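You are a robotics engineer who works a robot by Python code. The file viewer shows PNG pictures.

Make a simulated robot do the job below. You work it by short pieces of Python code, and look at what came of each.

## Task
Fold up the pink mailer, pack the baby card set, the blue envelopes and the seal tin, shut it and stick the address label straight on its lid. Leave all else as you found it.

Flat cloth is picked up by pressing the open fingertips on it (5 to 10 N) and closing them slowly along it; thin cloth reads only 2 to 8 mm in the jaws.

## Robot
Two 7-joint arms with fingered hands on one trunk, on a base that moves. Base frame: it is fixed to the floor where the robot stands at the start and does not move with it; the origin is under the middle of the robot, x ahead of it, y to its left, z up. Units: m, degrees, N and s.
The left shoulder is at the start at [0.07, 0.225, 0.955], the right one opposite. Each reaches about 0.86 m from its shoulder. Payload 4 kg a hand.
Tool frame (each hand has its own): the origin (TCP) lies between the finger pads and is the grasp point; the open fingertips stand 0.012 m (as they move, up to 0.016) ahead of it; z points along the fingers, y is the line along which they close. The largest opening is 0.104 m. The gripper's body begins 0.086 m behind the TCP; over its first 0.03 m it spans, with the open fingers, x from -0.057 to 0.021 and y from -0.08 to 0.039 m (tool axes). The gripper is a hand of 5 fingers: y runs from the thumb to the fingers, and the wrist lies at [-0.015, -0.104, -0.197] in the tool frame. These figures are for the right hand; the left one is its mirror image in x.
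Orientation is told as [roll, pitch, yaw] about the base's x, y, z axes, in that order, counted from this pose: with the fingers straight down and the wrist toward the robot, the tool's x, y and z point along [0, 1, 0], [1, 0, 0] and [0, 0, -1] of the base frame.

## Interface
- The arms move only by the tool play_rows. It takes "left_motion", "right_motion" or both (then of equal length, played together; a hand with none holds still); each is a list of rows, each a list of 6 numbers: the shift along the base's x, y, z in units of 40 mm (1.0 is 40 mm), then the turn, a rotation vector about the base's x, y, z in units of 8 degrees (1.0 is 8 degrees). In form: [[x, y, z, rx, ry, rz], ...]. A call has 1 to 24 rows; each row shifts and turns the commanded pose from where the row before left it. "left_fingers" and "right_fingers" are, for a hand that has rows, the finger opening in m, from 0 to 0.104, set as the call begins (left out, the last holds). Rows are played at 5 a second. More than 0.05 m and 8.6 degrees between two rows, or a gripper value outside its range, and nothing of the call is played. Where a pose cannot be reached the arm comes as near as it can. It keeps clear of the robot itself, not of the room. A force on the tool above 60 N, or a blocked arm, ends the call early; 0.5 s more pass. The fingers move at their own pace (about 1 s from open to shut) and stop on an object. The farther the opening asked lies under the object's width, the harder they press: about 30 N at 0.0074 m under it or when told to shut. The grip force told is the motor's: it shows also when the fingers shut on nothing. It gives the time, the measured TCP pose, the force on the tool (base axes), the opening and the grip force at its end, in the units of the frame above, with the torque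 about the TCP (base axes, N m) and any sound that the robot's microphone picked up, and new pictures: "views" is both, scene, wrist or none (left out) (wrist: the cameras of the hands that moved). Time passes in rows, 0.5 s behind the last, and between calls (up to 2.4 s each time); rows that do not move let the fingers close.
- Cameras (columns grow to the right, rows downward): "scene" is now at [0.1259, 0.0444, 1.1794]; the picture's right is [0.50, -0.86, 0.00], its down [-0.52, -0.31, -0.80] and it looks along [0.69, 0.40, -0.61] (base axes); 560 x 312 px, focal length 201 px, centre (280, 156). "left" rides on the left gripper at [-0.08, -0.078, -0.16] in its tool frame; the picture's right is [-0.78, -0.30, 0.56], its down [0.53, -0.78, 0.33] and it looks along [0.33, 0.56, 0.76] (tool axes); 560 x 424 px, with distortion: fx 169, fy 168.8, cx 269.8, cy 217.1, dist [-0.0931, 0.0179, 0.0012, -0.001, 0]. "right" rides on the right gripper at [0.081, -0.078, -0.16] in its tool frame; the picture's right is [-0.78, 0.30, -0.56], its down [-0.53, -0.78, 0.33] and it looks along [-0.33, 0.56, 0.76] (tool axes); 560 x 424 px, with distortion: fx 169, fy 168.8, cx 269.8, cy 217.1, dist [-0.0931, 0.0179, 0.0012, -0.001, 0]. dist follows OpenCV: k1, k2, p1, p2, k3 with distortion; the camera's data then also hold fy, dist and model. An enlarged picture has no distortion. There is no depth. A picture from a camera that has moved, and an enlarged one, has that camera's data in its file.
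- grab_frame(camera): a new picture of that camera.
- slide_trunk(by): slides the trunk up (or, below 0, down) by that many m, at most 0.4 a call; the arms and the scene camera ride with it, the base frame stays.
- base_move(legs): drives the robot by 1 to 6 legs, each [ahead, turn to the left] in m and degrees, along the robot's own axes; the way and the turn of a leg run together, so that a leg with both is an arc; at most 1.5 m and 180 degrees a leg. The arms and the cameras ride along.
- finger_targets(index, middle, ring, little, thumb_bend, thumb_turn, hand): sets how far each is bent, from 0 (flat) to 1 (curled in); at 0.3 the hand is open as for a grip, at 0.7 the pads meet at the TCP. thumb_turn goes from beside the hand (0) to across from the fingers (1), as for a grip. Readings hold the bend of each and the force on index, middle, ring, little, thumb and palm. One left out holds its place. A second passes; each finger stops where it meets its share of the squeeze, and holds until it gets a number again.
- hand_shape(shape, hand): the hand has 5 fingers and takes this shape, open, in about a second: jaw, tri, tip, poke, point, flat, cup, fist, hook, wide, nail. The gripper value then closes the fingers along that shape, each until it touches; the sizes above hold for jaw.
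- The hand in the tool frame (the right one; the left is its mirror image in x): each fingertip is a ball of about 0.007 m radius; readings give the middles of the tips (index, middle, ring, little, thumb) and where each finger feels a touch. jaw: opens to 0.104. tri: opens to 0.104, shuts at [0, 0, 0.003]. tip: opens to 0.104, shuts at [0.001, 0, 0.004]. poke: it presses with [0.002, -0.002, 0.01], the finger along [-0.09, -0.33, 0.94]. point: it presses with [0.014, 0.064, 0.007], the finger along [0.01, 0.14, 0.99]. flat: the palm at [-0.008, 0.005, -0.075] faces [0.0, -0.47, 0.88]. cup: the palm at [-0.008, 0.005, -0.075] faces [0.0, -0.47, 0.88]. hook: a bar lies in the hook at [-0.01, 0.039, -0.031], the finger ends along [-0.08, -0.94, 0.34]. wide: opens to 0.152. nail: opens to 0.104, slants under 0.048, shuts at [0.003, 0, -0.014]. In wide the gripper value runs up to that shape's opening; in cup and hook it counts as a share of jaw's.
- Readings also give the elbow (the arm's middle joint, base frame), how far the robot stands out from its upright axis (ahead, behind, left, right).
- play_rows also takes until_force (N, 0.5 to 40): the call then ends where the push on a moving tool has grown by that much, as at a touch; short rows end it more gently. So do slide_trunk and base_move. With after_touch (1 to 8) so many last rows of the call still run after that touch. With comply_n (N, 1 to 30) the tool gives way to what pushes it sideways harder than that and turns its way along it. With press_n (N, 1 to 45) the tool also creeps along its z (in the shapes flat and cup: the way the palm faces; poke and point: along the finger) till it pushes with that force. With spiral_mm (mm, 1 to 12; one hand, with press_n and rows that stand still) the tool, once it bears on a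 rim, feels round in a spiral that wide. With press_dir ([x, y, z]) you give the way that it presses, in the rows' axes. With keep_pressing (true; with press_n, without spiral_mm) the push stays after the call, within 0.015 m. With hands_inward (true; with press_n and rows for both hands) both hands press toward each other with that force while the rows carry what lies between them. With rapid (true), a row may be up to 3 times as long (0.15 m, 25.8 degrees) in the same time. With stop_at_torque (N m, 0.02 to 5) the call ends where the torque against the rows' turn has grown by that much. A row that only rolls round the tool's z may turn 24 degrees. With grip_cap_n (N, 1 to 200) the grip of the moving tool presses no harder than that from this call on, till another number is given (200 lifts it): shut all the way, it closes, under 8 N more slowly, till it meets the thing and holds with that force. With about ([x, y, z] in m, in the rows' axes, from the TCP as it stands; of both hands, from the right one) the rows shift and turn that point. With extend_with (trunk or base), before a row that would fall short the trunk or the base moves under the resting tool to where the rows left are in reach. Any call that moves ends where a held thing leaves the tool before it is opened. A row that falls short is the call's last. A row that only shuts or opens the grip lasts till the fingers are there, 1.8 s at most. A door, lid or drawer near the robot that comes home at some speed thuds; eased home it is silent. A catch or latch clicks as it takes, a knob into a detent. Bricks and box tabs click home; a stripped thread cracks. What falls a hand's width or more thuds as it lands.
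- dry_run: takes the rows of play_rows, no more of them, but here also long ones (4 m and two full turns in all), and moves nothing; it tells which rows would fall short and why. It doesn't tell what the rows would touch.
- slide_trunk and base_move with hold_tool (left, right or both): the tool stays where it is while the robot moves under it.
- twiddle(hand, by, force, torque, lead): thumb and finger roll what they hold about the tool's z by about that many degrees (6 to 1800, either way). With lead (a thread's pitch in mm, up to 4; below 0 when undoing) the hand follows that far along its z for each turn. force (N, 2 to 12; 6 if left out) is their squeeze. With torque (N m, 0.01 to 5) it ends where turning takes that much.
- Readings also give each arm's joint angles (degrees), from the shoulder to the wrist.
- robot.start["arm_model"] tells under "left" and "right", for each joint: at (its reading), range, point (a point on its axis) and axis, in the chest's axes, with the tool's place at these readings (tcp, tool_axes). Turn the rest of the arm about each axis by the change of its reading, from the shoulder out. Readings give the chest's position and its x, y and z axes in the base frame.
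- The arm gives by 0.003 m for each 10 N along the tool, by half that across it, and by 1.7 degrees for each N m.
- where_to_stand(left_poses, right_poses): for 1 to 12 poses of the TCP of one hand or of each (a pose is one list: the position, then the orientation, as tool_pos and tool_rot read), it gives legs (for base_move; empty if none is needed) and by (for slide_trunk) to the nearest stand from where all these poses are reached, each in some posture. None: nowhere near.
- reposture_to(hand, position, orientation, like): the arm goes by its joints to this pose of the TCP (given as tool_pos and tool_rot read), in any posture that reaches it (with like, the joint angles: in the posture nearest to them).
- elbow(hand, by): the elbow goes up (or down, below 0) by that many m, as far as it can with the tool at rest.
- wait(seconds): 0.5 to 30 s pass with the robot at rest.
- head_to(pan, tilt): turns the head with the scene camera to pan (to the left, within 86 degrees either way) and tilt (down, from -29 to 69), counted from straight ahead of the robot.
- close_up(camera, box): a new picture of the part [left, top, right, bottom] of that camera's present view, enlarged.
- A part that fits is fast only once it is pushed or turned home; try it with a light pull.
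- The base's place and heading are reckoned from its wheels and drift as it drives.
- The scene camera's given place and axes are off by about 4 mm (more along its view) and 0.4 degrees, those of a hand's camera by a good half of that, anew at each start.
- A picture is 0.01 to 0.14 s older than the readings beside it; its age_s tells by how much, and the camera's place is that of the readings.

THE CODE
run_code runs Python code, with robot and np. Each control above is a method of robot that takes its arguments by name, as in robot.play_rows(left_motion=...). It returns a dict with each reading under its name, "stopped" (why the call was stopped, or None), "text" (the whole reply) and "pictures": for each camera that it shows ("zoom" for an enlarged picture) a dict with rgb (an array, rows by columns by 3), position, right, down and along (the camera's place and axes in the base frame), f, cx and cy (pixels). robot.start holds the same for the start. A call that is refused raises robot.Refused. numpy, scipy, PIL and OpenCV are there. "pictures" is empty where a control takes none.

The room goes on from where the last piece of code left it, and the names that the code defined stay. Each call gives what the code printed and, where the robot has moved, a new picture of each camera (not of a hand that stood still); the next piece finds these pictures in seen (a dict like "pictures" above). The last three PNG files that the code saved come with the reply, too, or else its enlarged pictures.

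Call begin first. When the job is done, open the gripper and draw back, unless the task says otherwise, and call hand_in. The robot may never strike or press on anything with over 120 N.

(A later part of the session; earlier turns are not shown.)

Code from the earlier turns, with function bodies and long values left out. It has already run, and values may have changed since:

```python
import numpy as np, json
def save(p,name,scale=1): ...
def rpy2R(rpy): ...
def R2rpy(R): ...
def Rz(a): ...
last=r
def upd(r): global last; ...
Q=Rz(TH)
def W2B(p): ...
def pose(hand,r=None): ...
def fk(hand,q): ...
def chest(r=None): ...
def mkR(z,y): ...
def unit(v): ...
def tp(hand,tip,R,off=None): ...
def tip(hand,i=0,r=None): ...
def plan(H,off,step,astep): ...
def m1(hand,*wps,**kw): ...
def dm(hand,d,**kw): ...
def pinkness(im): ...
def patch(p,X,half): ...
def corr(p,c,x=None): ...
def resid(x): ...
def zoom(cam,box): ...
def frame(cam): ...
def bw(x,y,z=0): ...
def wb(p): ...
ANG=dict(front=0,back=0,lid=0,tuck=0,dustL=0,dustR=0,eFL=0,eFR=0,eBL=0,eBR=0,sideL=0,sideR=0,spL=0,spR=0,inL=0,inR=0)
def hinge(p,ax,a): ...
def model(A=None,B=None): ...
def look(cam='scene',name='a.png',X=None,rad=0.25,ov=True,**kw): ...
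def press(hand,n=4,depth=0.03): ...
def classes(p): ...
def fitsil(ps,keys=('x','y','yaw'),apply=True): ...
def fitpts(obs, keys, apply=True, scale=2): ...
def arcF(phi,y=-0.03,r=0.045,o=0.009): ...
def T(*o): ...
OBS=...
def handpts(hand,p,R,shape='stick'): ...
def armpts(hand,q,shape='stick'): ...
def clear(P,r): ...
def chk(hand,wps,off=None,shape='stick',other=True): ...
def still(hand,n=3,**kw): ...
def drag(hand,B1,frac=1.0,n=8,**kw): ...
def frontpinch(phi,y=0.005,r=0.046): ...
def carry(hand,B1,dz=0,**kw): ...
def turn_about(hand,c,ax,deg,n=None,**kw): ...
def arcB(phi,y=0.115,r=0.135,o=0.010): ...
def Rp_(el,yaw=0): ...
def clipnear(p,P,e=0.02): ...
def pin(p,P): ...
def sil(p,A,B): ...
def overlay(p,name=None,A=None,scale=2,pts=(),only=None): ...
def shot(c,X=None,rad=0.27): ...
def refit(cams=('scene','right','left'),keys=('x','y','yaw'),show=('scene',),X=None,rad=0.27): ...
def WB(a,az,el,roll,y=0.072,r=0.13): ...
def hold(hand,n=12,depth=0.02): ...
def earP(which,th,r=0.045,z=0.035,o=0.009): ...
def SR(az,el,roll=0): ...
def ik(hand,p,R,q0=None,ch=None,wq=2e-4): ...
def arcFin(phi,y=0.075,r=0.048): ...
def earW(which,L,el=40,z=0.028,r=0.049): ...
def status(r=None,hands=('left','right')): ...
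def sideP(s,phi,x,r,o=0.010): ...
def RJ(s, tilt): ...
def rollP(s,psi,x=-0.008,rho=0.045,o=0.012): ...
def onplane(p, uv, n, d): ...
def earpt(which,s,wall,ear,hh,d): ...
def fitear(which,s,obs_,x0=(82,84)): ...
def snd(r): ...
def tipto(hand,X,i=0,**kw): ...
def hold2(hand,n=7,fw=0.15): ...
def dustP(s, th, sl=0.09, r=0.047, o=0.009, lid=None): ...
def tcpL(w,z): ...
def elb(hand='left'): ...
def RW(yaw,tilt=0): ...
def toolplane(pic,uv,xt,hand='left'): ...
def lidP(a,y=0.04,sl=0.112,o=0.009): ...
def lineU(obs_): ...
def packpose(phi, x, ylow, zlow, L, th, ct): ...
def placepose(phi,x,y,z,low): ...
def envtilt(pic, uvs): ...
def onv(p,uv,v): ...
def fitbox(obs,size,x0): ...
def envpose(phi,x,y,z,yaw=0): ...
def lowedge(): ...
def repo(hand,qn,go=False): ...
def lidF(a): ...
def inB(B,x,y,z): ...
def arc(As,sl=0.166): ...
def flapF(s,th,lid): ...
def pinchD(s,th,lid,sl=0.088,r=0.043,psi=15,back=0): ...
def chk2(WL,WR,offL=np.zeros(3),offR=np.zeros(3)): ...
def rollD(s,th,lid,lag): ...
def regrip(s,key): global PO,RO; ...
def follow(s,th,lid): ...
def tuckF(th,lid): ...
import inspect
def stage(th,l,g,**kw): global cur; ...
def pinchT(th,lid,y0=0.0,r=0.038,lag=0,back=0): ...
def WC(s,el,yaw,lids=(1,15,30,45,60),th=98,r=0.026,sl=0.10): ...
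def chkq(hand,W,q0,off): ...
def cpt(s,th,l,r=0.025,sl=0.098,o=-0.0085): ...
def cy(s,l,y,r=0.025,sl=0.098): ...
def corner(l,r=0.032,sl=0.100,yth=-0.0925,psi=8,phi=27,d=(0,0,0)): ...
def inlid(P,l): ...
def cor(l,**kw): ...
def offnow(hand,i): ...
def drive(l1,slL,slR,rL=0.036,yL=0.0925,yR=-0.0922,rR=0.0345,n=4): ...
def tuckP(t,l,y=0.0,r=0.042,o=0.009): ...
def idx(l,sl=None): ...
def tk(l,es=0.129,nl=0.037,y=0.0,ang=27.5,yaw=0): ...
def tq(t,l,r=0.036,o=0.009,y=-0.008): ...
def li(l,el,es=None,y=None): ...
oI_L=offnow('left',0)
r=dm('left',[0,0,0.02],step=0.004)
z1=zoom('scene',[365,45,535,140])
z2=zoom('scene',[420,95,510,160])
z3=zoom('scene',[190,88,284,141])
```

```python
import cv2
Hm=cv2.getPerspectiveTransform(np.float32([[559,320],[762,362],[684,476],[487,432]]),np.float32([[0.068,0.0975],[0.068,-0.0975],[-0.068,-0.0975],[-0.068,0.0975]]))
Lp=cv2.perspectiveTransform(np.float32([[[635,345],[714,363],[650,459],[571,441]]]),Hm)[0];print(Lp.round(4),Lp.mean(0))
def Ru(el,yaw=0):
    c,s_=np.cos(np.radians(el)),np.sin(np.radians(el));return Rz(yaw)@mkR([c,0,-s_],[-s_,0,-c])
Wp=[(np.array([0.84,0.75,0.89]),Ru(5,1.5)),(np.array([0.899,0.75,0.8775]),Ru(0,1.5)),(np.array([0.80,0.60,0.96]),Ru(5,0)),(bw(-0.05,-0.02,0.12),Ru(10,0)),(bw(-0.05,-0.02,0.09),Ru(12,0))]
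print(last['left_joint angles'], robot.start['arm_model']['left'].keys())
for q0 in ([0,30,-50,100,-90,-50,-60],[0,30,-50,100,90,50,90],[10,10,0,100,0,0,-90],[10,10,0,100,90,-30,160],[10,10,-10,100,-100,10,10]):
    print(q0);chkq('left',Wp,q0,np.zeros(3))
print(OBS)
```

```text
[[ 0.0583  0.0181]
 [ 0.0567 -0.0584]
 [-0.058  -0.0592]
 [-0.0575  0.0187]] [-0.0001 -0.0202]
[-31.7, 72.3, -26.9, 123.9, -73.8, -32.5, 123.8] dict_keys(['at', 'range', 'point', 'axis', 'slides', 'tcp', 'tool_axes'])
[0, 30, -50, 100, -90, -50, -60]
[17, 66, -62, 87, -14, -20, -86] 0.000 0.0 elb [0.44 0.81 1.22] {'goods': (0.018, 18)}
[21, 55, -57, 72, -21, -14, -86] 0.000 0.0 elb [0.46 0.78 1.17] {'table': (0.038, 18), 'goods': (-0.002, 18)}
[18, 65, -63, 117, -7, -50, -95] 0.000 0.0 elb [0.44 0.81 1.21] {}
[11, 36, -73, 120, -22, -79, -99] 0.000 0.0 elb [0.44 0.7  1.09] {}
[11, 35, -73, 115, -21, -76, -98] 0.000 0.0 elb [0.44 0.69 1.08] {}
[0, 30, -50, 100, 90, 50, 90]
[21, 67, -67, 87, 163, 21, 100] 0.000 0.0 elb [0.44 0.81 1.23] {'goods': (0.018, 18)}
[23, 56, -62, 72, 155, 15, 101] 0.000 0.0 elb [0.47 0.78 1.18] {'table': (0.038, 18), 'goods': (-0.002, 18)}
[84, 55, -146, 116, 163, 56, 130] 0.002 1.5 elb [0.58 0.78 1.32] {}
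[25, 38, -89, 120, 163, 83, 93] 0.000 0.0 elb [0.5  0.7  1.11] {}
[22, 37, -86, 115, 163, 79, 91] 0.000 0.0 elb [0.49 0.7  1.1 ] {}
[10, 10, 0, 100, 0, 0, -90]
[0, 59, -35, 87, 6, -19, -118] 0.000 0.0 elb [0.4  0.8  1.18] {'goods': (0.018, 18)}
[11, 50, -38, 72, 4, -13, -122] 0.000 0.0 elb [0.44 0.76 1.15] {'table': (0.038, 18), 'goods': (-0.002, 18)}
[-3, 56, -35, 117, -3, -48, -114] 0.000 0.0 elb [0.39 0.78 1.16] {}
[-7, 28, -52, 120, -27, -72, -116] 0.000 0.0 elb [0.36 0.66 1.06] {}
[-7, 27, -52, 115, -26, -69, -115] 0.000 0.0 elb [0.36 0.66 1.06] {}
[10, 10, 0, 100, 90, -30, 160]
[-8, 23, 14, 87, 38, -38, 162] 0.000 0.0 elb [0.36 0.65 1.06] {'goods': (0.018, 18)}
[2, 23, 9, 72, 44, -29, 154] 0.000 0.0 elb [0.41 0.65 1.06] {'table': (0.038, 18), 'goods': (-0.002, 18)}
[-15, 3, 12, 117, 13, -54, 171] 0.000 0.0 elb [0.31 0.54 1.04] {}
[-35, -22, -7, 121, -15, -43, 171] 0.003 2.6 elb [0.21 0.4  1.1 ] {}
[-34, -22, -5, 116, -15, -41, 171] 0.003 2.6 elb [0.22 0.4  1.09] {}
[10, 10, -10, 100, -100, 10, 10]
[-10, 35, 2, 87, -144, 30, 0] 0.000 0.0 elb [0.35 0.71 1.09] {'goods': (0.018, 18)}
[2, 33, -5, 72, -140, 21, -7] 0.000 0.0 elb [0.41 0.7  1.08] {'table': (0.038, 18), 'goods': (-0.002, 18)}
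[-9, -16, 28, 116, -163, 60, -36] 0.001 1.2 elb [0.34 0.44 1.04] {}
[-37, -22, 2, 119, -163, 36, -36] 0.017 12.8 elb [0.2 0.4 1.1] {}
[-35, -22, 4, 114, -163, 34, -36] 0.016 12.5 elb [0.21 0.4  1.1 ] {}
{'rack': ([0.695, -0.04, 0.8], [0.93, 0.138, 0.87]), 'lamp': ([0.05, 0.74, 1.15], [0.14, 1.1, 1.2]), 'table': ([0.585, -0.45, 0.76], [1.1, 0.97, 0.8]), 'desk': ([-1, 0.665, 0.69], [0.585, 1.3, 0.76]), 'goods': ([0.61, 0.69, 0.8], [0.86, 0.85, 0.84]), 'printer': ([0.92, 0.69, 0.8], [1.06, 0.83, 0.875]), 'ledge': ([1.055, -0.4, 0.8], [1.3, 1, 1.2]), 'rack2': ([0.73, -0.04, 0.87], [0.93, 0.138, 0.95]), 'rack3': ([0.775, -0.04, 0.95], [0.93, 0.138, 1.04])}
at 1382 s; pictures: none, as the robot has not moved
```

```python
def Rroll(a,el=10,yaw=0): 
    R=Rp_(el,yaw);return R@Rz(a)
print(np.round(Rroll(-180,5),2),np.round(Ru(5),2))
C0=np.array([0.80,0.66,1.02])
Wr=[(np.array([0.75,0.61,1.02]),Rp_(40,-12))]+[(C0,Rroll(a,el)) for a,el in ((-15,28),(-45,20),(-75,15),(-105,10),(-135,8),(-160,6),(-180,5))]+[(np.array([0.82,0.75,0.93]),Ru(3,1.5))]
chkq('left',Wr,last['left_joint angles'],np.zeros(3))
m1('left',*Wr,off='tcp',dry=True,step=0.04,astep=8.5)
```

```text
[[-0.   -0.09  1.  ]
 [-1.    0.    0.  ]
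 [-0.   -1.   -0.09]] [[ 0.   -0.09  1.  ]
 [-1.    0.    0.  ]
 [ 0.   -1.   -0.09]]
[-29, 71, -23, 117, -87, -42, 140] 0.000 0.0 elb [0.35 0.83 1.25] {}
[-19, 53, -23, 107, -85, -51, 143] 0.000 0.0 elb [0.33 0.78 1.16] {}
[-18, 40, -20, 106, -80, -58, 155] 0.000 0.0 elb [0.32 0.73 1.11] {}
[-17, 30, -15, 110, -66, -59, 163] 0.000 0.0 elb [0.31 0.68 1.08] {}
[-16, 24, -9, 116, -48, -60, 170] 0.000 0.0 elb [0.31 0.65 1.06] {}
[-16, 19, 1, 121, -21, -61, 171] 0.000 0.0 elb [0.31 0.63 1.05] {}
[-15, 15, 11, 123, 4, -62, 171] 0.000 0.0 elb [0.32 0.61 1.05] {}
[-13, 12, 19, 122, 24, -65, 171] 0.000 0.0 elb [0.32 0.59 1.04] {}
[-11, 18, 23, 97, 38, -45, 157] 0.000 0.0 elb [0.33 0.63 1.05] {}
33 every row is in reach
left fingertips at the last pose, as now bent (base frame): [[1.048, 0.064, 1.005], [1.039, 0.054, 0.994], [1.028, 0.047, 0.985], [1.01, 0.046, 0.975], [1.03, 0.034, 1.041]]
at 1382 s; pictures: scene
```

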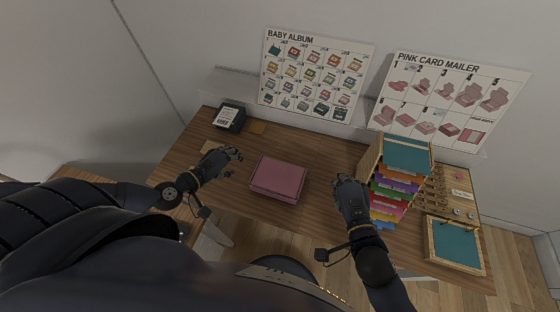

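```python
m1('left',(np.array([0.80,0.62,1.08]),Rp_(40,-10)),off='tcp',step=0.025)
P1=(np.array([0.80,0.68,1.02]),Ru(10,0))
qT,e,ea=ik('left',*P1,q0=np.array([8,60,-48,110,-5,-45,-105.]));print(qT.round(),e)
q0=np.array(last['left_joint angles']);c,C=chest()
for t in np.linspace(0,1,9):
    q=q0+(qT-q0)*t;pp_,RR_,pts,ax=fk('left',q);P,rr=armpts('left',q,'x');Po,ro=armpts('right',last['right_joint angles'],'x')
    print((c+C@pp_).round(3),(c+C@pts[3]).round(3),'minz %.3f'%(P[:,2]-rr).min(),clear(P,rr),'gap %.2f'%(np.linalg.norm(P[:,None]-Po[None],axis=2)-rr[:,None]-ro[None]).min())
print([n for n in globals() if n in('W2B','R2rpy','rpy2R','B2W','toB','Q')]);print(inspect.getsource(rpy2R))
```

```text
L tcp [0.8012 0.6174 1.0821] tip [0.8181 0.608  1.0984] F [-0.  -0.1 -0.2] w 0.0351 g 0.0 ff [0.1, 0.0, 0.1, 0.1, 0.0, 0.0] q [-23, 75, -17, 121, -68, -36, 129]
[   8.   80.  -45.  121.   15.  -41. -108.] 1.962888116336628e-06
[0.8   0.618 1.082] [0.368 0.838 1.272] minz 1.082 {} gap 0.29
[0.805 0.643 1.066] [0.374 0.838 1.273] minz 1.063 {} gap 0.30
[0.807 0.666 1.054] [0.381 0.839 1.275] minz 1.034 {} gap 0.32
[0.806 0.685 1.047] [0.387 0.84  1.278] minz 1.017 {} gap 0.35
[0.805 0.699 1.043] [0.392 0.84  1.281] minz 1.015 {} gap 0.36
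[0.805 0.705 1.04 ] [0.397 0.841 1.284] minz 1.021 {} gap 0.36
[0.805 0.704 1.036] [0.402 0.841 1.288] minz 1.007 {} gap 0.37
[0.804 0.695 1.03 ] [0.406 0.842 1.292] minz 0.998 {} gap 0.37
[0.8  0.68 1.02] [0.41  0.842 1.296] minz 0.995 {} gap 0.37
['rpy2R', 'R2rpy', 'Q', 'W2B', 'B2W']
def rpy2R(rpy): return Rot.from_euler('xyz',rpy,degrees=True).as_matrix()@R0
at 1384 s; pictures: scene, left
```

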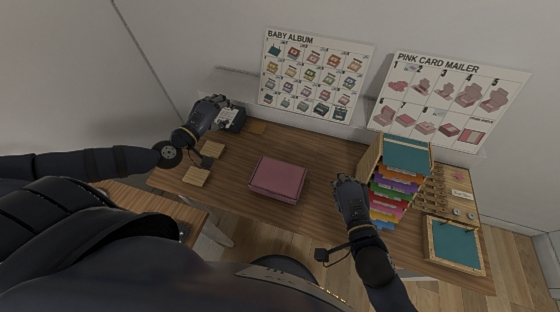

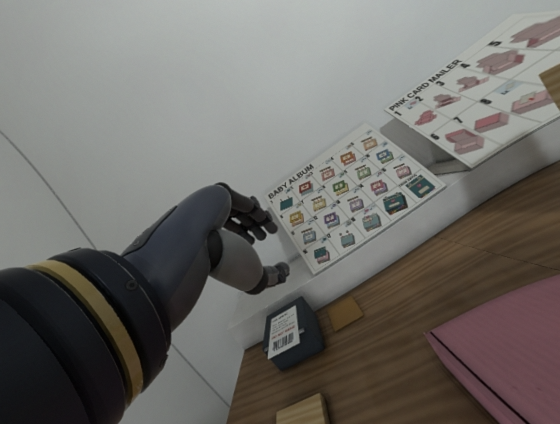

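```python
zA=look('left','a.png',X=np.array([0.945,0.75,0.8775]),rad=0.11,ov=False)
r=upd(robot.reposture_to(hand='left',position=[float(x) for x in W2B(P1[0])],orientation=[float(x) for x in R2rpy(Q@P1[1])],like=[float(x) for x in qT]))
status(r,['left']);print(pose('left')[1].round(2),elb('left'))
m1('left',(np.array([0.83,0.75,0.93]),Ru(3,1.5)),off='tcp',step=0.02)
zB=look('left','b.png',X=np.array([0.945,0.75,0.8775]),rad=0.11,ov=False)
zS=look('scene','c.png',X=np.array([0.945,0.75,0.8775]),rad=0.16,ov=False)
```

```text
L tcp [0.8011 0.6817 1.0197] tip [0.8004 0.6879 0.9952] F [-0.4 -0.6 -0.3] w 0.0351 g 0.0 ff [0.1, 0.0, 0.0, 0.0, 0.0, 0.0] q [12, 81, -49, 121, 14, -40, -106]
[[-0.   -0.17  0.99]
 [-1.    0.   -0.  ]
 [-0.   -0.99 -0.17]] [0.413 0.84  1.299]
L tcp [0.8291 0.7487 0.9297] tip [0.8312 0.7548 0.9052] F [ 0.3 -0.7  0.1] w 0.0351 g 0.0 ff [0.0, 0.0, 0.0, 0.0, 0.0, 0.0] q [1, 69, -42, 96, -7, -22, -97]
at 1392 s; pictures: scene, left, a.png, b.png, c.png
```

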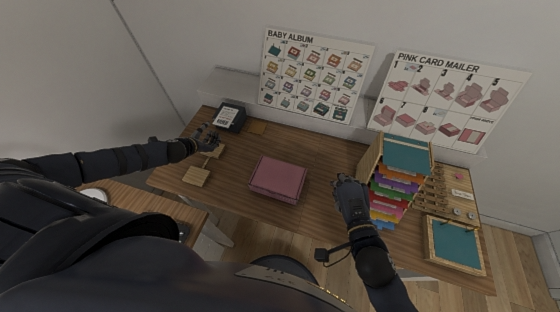

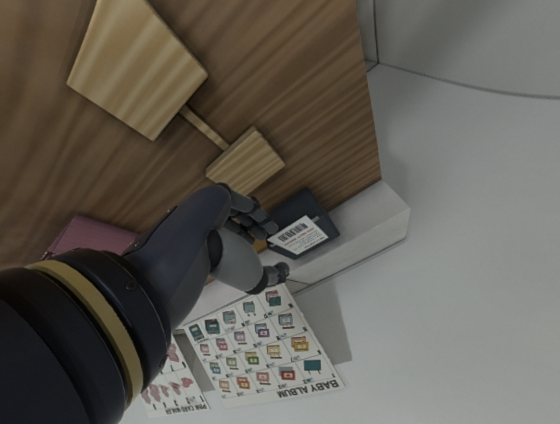

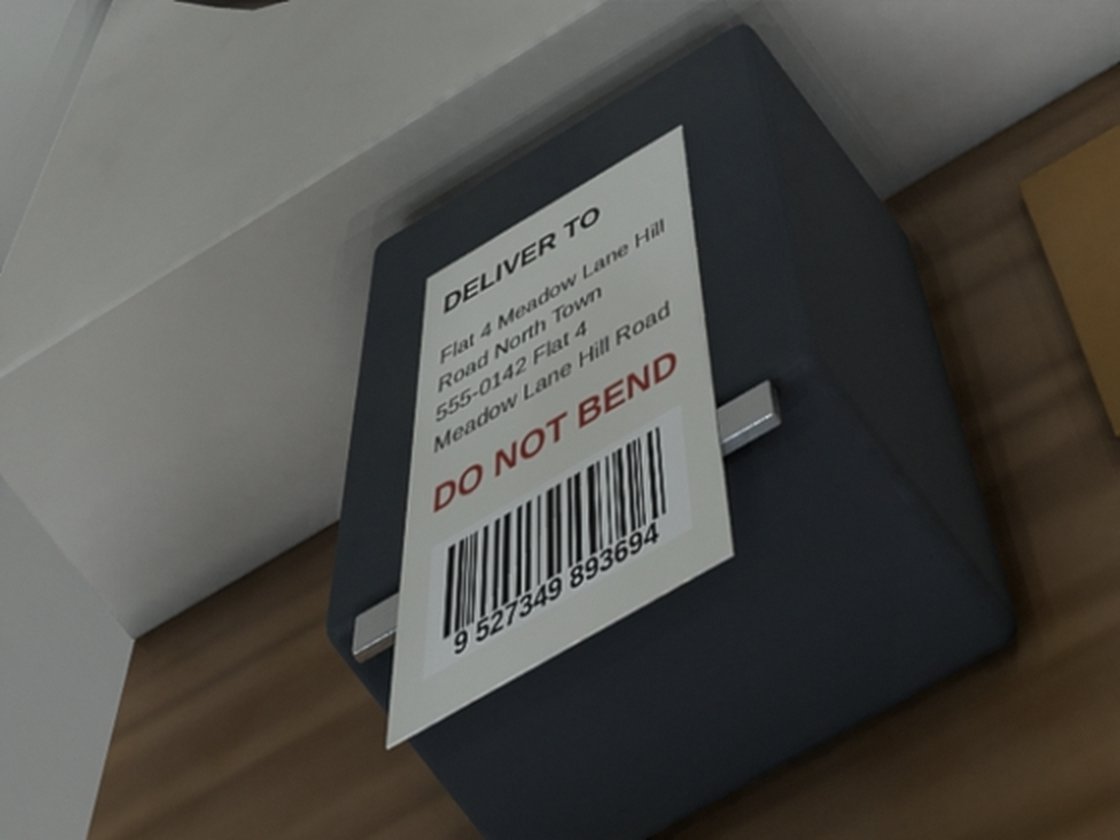

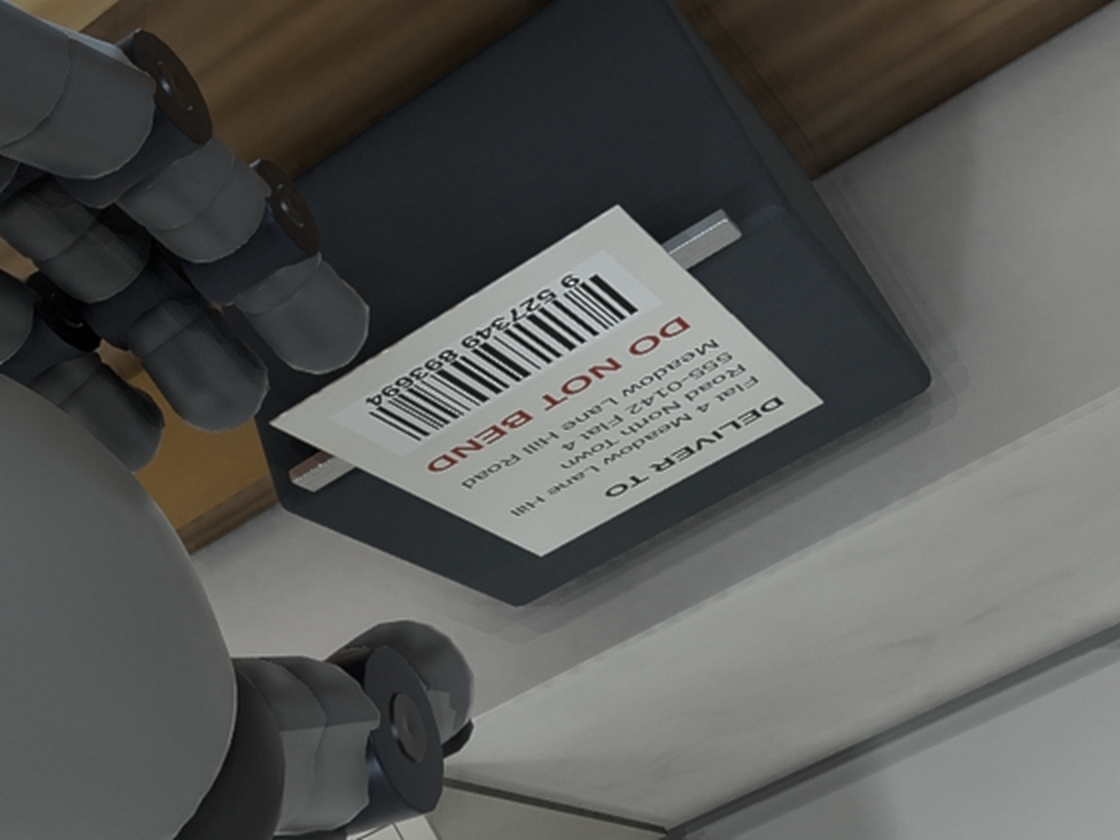

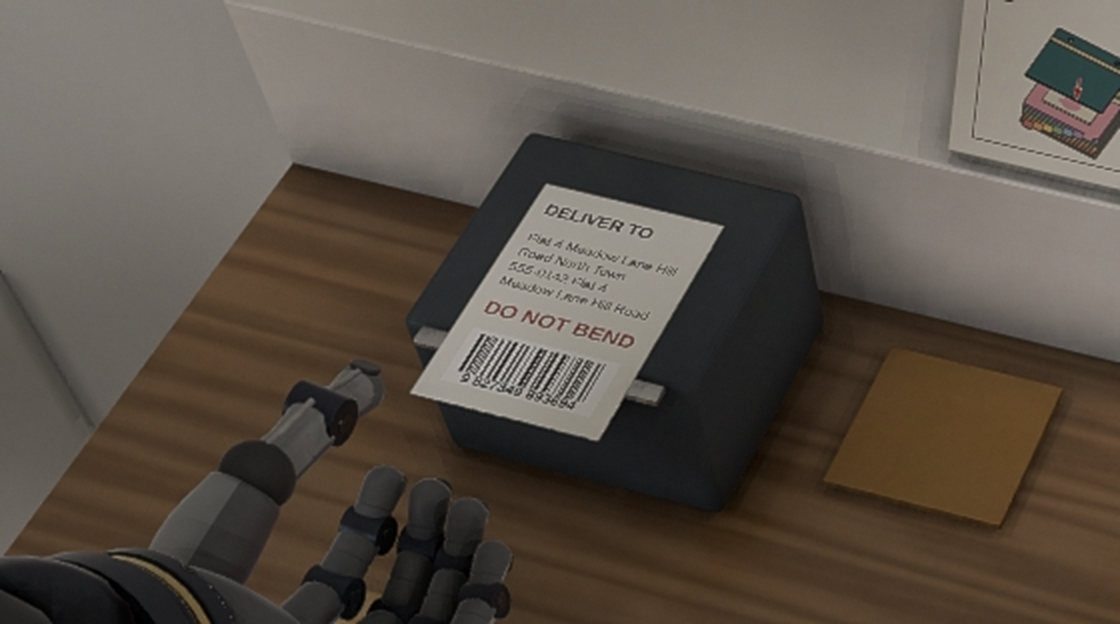

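```python
LC={}
for n,a,b,s in (('FL',(387,748),(617,205),(411,393)),('FR',(734,556),(270,424),(598,440)),('BR',(682,125),(541,556),(725,227)),('BL',(427,278),(824,402),(546,184))):
    print(n,T((zA,*a),(zB,*b)),T((zA,*a),(zB,*b),(zS,*s)));LC[n]=T((zA,*a),(zB,*b),(zS,*s))[0]
print('barL',T((zA,353,647),(zB,728,220)),'barR',T((zA,775,415),(zB,294,480)))
d=(LC['BL']+LC['BR']-LC['FL']-LC['FR'])/2;print(np.linalg.norm(d),np.degrees(np.arctan2(d[1],d[0])),np.degrees(np.arcsin(d[2]/np.linalg.norm(d))),np.linalg.norm(LC['FL']-LC['FR']))
```

```text
FL (array([0.8945, 0.7896, 0.8748]), [0.0001, 0.0001]) (array([0.8936, 0.7895, 0.8752]), [0.0006, 0.0003, 0.0006])
FR (array([0.8959, 0.7132, 0.8749]), [0.0004, 0.0004]) (array([0.8952, 0.7134, 0.8753]), [0.0006, 0.0005, 0.0005])
BR (array([1.0099, 0.7154, 0.8753]), [0.0002, 0.0002]) (array([1.0092, 0.7155, 0.8755]), [0.0003, 0.0004, 0.0004])
BL (array([1.0086, 0.7919, 0.8753]), [0.0001, 0.0001]) (array([1.0074, 0.7918, 0.8759]), [0.0006, 0.0002, 0.0005])
barL (array([0.9198, 0.8019, 0.8738]), [0.0001, 0.0001]) barR (array([0.9208, 0.7021, 0.8735]), [0.0004, 0.0004])
0.11392213349476936 1.106541202073598 0.2263227262294943 0.07611688380379213
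at 1392 s; pictures: none, as the robot has not moved
```

```python
RLb=Ru(1.5,1.1);PG=np.array([0.9008,0.7545,0.8748])
still('left',4,left_fingers=0.02,grip_cap_n=30)
m1('left',(PG+np.array([-0.03,0,0.02]),RLb),off='tcp',step=0.012)
r=m1('left',(PG+np.array([-0.022,0,0.0]),RLb),off='tcp',step=0.004,until_force=2)
print([tip('left',i).round(4) for i in range(5)])
look('left','a.png',X=PG,rad=0.07,ov=False);look('right','b.png',X=PG,rad=0.09,ov=False);look('scene','c.png',X=PG,rad=0.1,ov=False)
```

```text
L tcp [0.8291 0.7485 0.9297] tip [0.8314 0.7541 0.9126] F [-0.1 -0.2  0.1] w 0.0196 g 0.0 ff [0.1, 0.0, 0.1, 0.1, 0.0, 0.0] q [1, 69, -42, 96, -7, -22, -97]
L tcp [0.8703 0.7542 0.8957] tip [0.8731 0.7598 0.8787] F [0.1 0.5 1. ] w 0.0196 g 0.1 ff [0.0, 0.0, 0.0, 0.0, 0.0, 0.1] q [10, 60, -46, 81, -7, -16, -102]
L tcp [0.8789 0.7557 0.8746] tip [0.8817 0.7614 0.8576] F [ 0.3 -0.1 -0.1] w 0.0196 g 0.2 ff [0.0, 0.1, 0.0, 0.1, 0.0, 0.0] q [12, 56, -47, 75, -9, -13, -103]
[array([0.8817, 0.7614, 0.8576]), array([0.8831, 0.7452, 0.8572]), array([0.8798, 0.7286, 0.8566]), array([0.8673, 0.7127, 0.8556]), array([0.8817, 0.756 , 0.8921])]
at 1396 s; pictures: scene, left, a.png, b.png, c.png
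```

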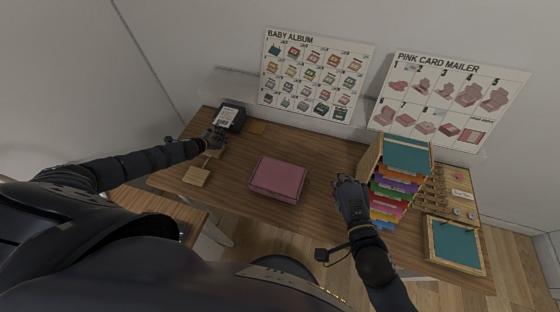

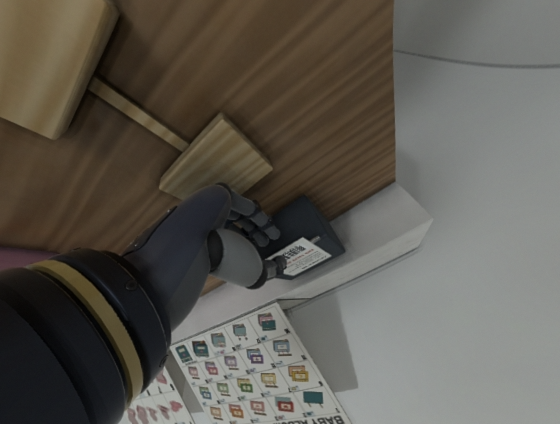

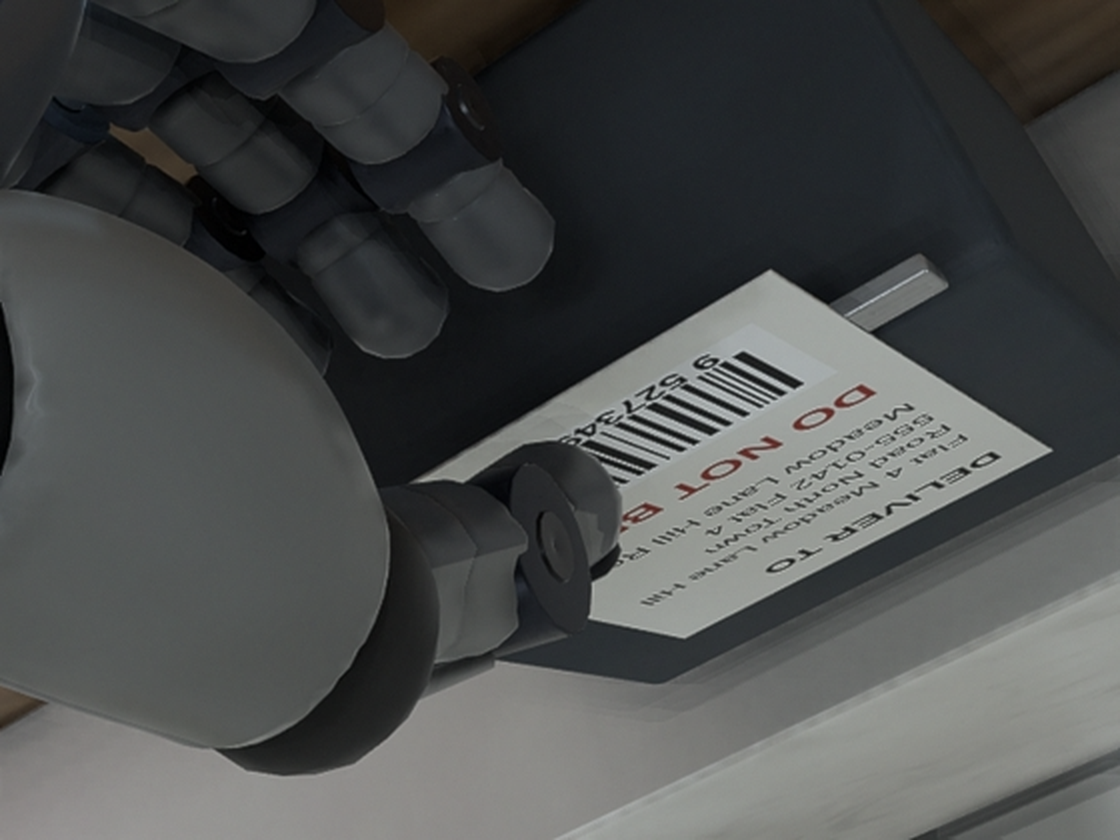

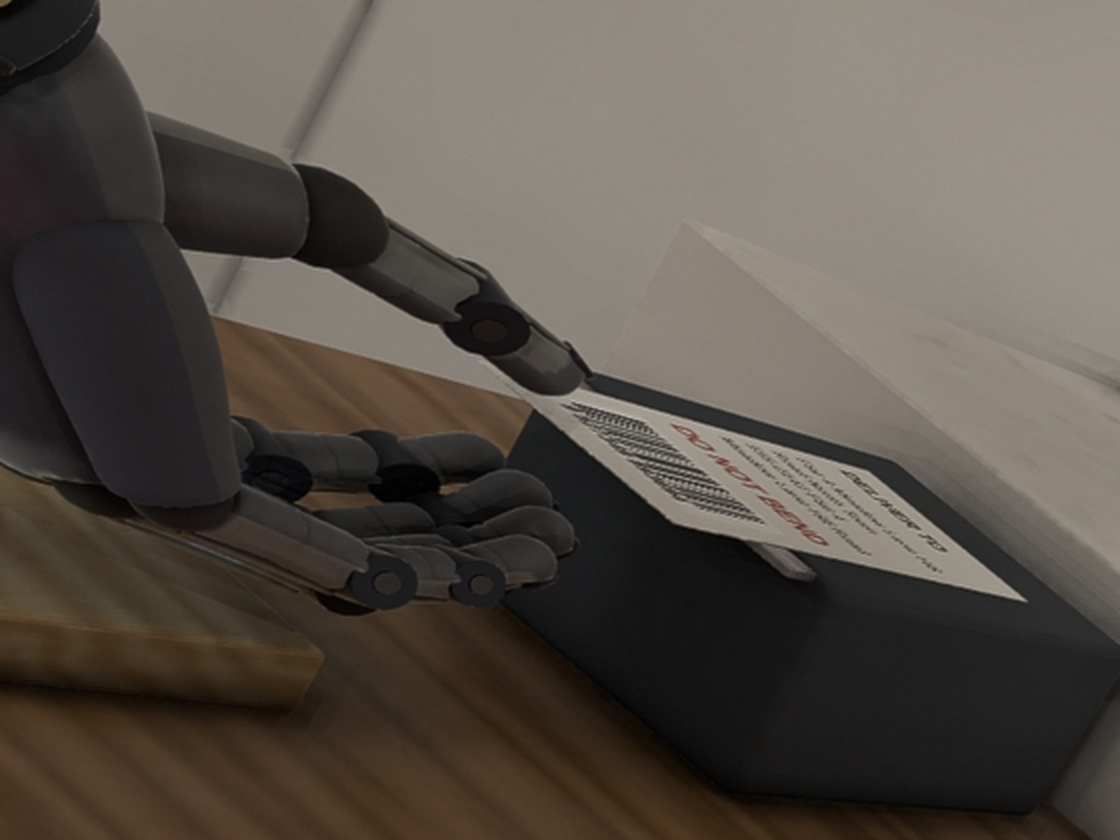

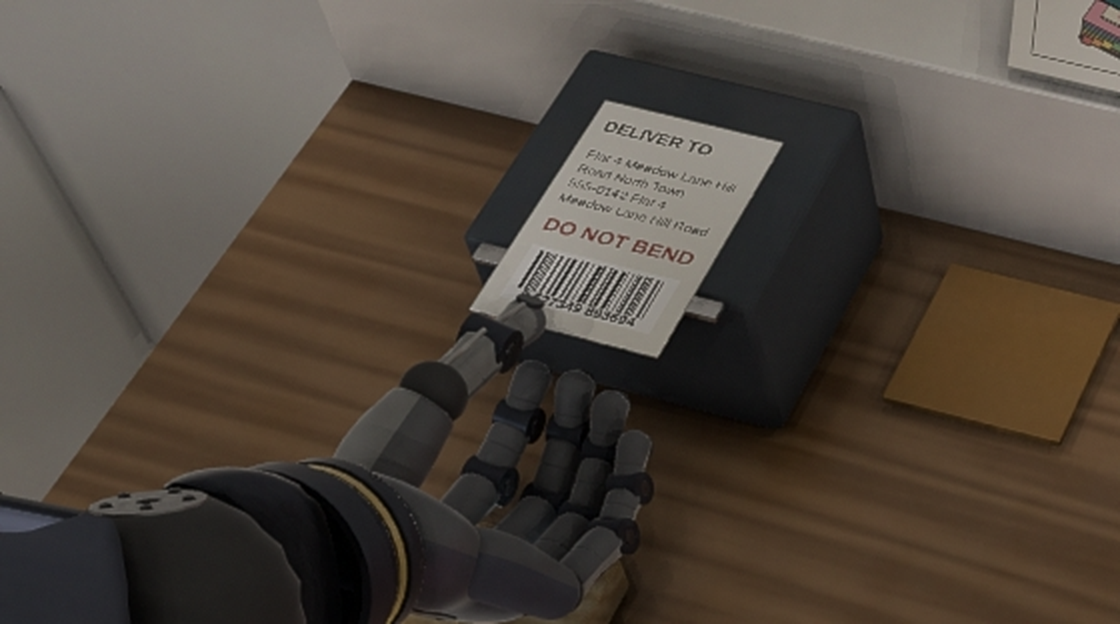

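```python
r=m1('left',(PG+np.array([0.001,-0.001,0.0002]),RLb),off='tcp',step=0.004,until_force=2)
r=still('left',6,left_fingers=0.0,grip_cap_n=22);print(snd(r),last.get('left_touch'))
print([tip('left',i).round(4) for i in range(5)])
look('left','a.png',X=PG+[0.03,0,0],rad=0.09,ov=False);look('right','b.png',X=PG+[0.03,0,0],rad=0.09,ov=False)
```

```text
L tcp [0.902  0.7513 0.8743] tip [0.905  0.757  0.8574] F [-0.1 -0.2  0.7] w 0.0196 g 0.1 ff [0.1, 0.0, 0.0, 0.0, 0.0, 0.1] q [18, 54, -51, 71, -7, -12, -104]
L tcp [0.9029 0.7528 0.8765] tip [0.9059 0.7575 0.8717] F [ 0.2 -0.3  0.8] w 0.0 g 21.9 ff [8.2, 6.2, 3.4, 0.1, 20.8, 0.0] q [18, 54, -50, 71, -7, -12, -104]
[] [[-0.0046, -0.0006, 0.0022], [0.0101, -0.0017, 0.0031], [0.0269, -0.0034, 0.0005], None, [-0.0001, -0.0012, 0.0031]]
[array([0.9059, 0.7575, 0.8717]), array([0.907 , 0.7428, 0.874 ]), array([0.9045, 0.7257, 0.8746]), array([0.8916, 0.7099, 0.8743]), array([0.9054, 0.7541, 0.8828])]
at 1400 s; pictures: scene, left, a.png, b.png
```

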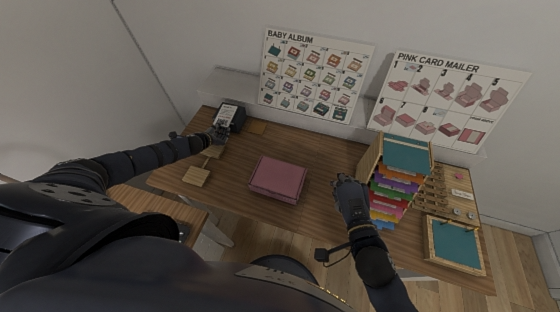

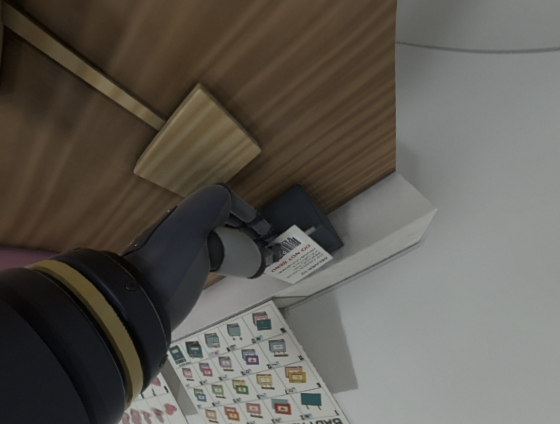

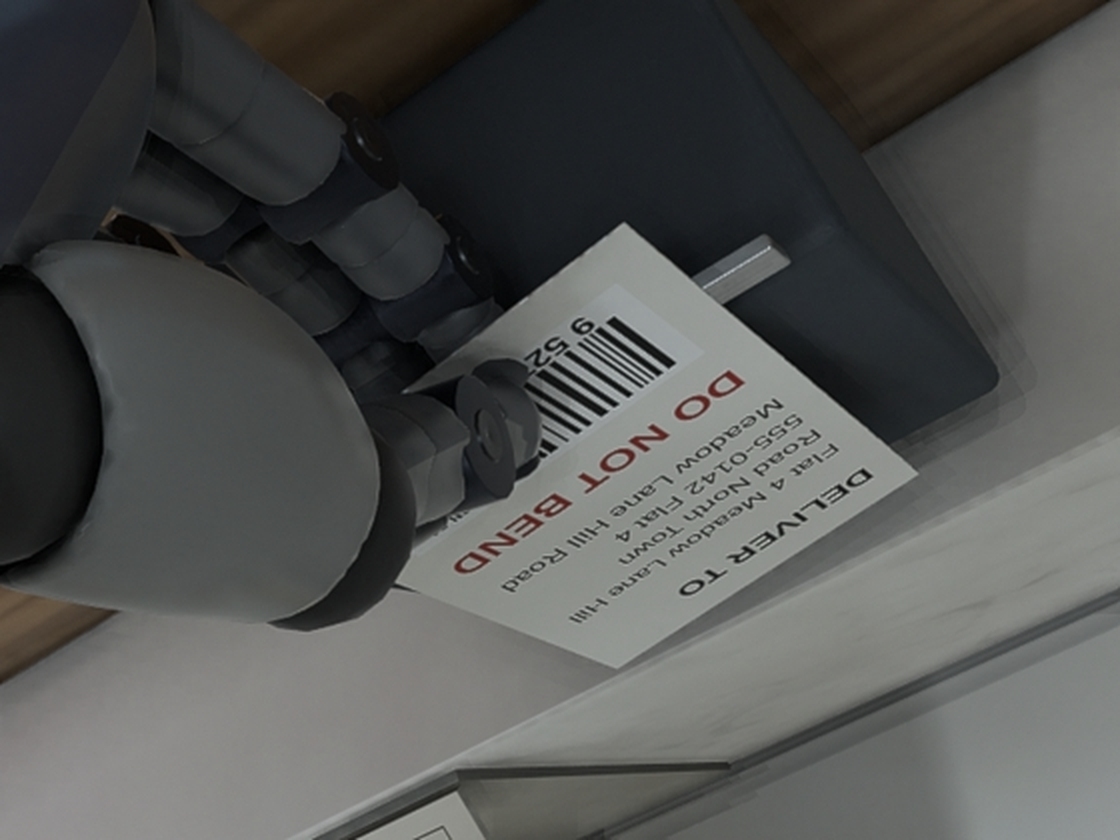

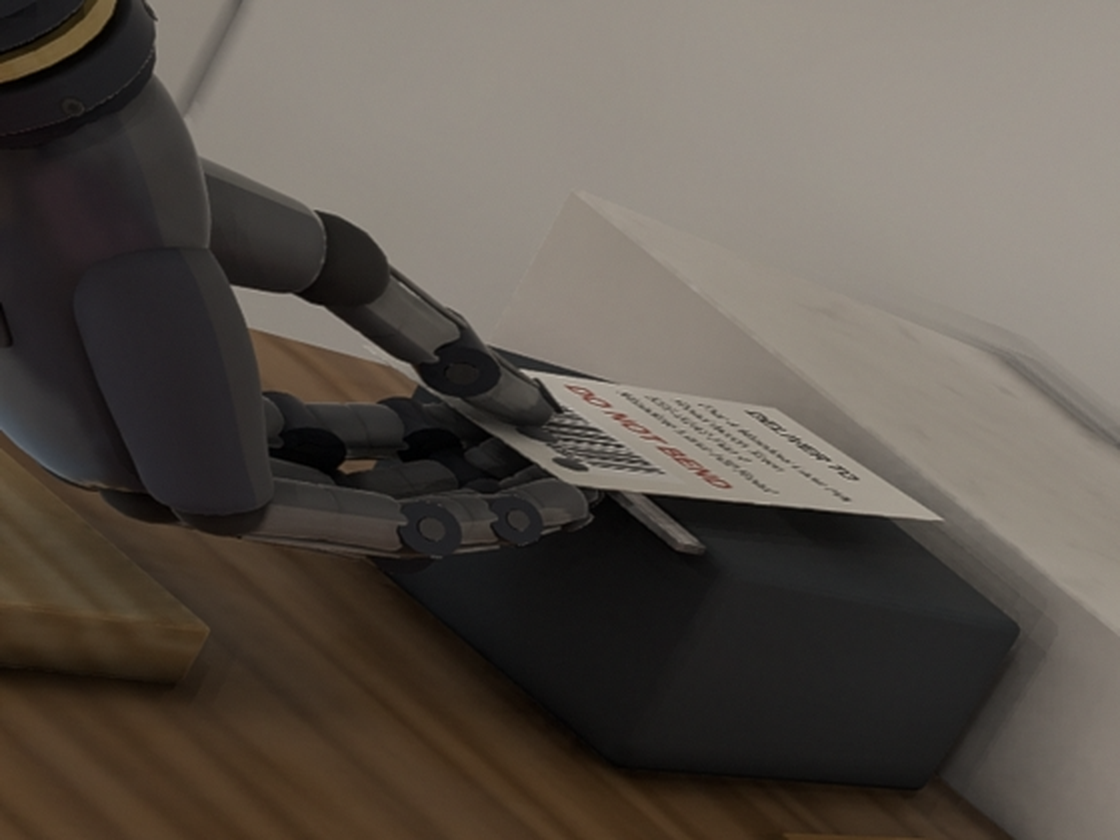

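```python
r=dm('left',[-0.01,0,0.012],step=0.003,until_force=4)
r=dm('left',[-0.06,-0.02,0.05],step=0.01);print(snd(r))
p,R=pose('left');X=p+R@np.array([0,0,0.05])
zA=look('left','a.png',X=X,rad=0.09,ov=False);zB=look('right','b.png',X=X,rad=0.09,ov=False);zS=look('scene','c.png',X=X,rad=0.1,ov=False)
```

```text
L tcp [0.8923 0.752  0.886 ] tip [0.8952 0.758  0.8792] F [ 0.2 -0.8 -0.5] w 0.0 g 22.0 ff [13.9, 4.7, 1.3, 0.1, 19.8, 0.0] q [16, 56, -50, 76, -7, -14, -103]
L tcp [0.8311 0.7328 0.9374] tip [0.835  0.74   0.9308] F [ 0.5 -0.2  0.2] w 0.0 g 21.7 ff [12.1, 4.6, 2.1, 0.0, 18.9, 0.1] q [0, 67, -40, 97, -11, -24, -96]
[]
at 1405 s; pictures: scene, left, a.png, b.png, c.png
```

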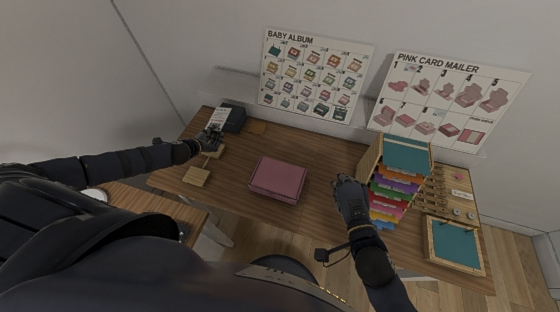

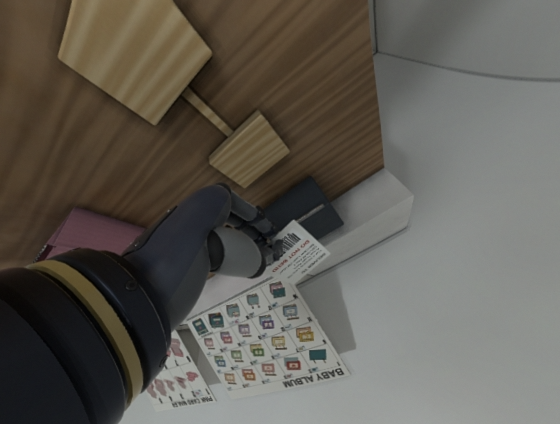

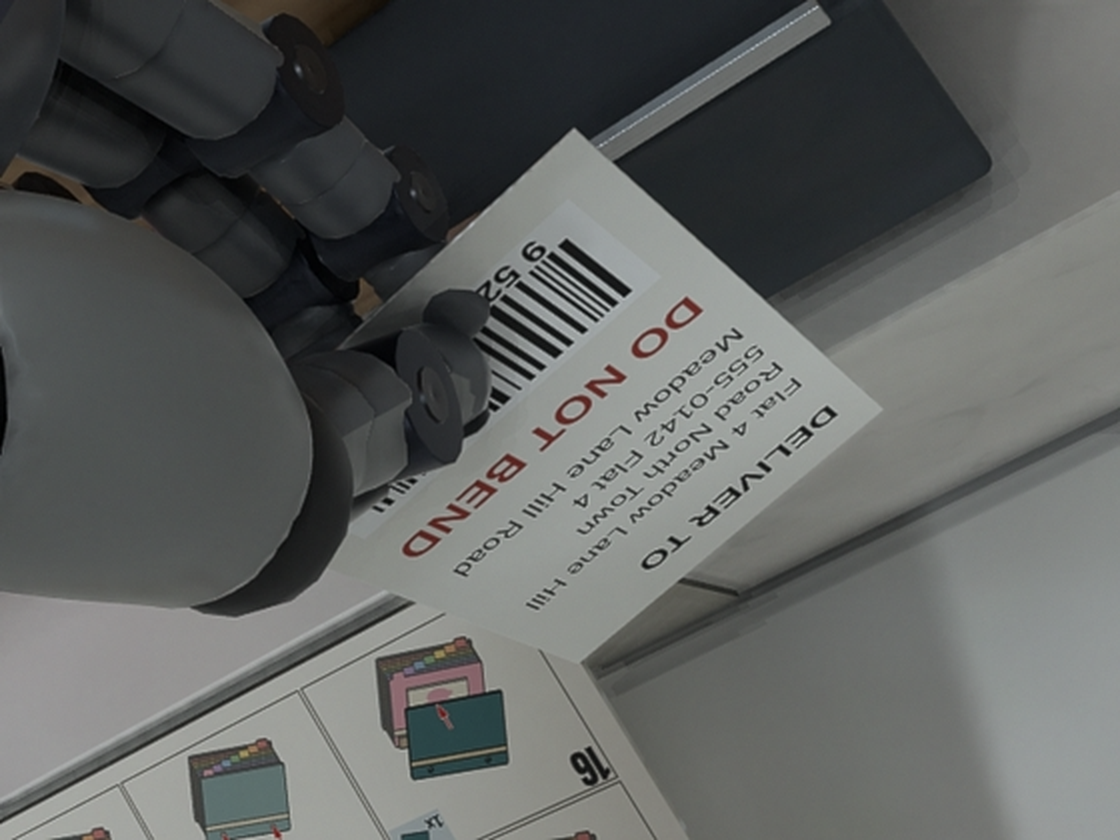

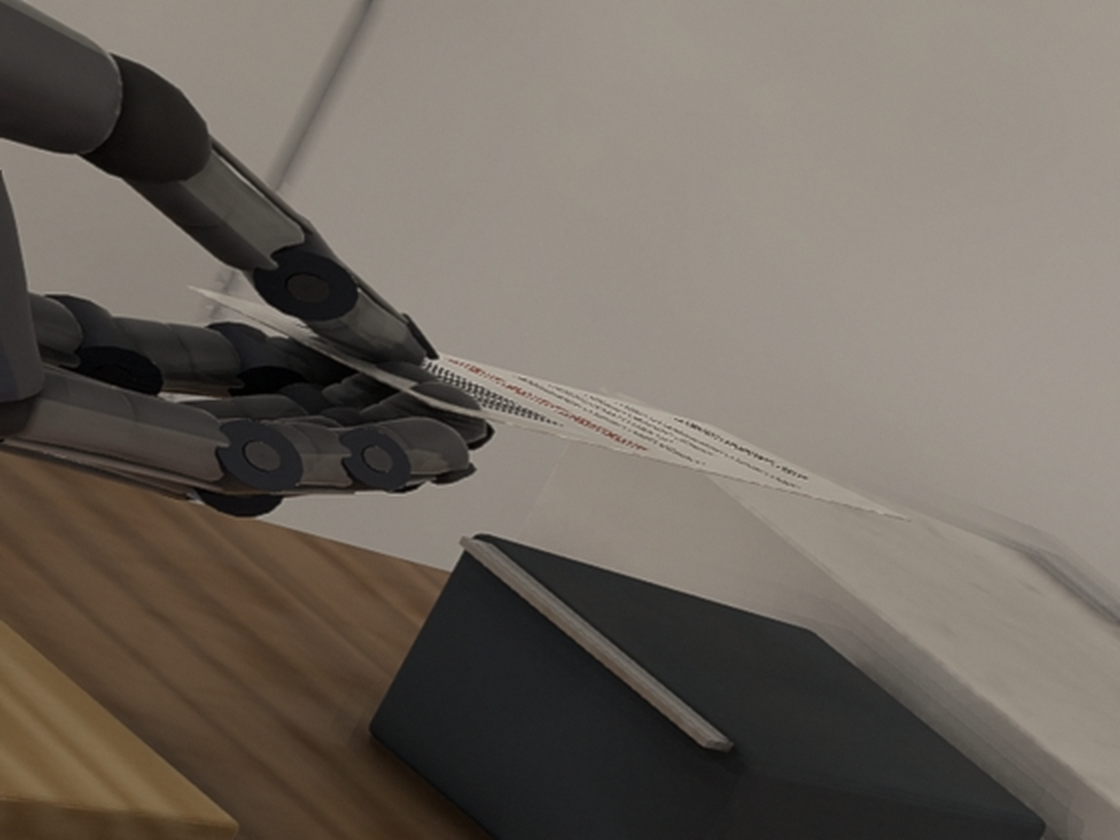

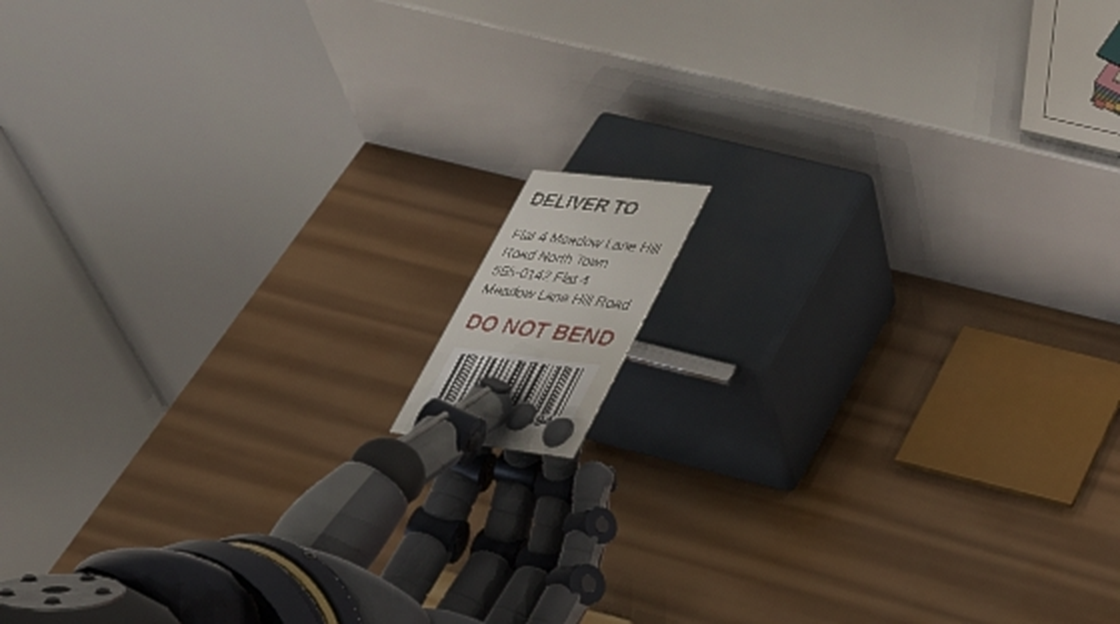

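```python
r=still('left',5,grip_cap_n=8);print(last.get('left_touch'))
r=still('left',5)
p,R=pose('left');X=p+R@np.array([0,0,0.05])
zA=look('left','a.png',X=X,rad=0.09,ov=False);zB=look('right','b.png',X=X,rad=0.09,ov=False);zS=look('scene','c.png',X=X,rad=0.1,ov=False)
```

```text
L tcp [0.8311 0.7327 0.9375] tip [0.8351 0.7394 0.9315] F [ 0. -0.  0.] w 0.0 g 8.0 ff [4.8, 1.2, 1.1, 0.1, 6.8, 0.0] q [0, 67, -40, 97, -11, -24, -96]
[[-0.0066, 0.002, 0.004], [0.0102, -0.0032, 0.0037], [0.0259, -0.0044, -0.001], None, [0.0013, -0.0002, 0.0032]]
L tcp [0.8311 0.7327 0.9374] tip [0.8351 0.7394 0.9314] F [ 0.4 -0.1 -0.2] w 0.0 g 7.4 ff [5.2, 1.4, 1.0, 0.0, 7.5, 0.0] q [0, 67, -40, 97, -11, -24, -96]
at 1407 s; pictures: scene, a.png, b.png, c.png
```

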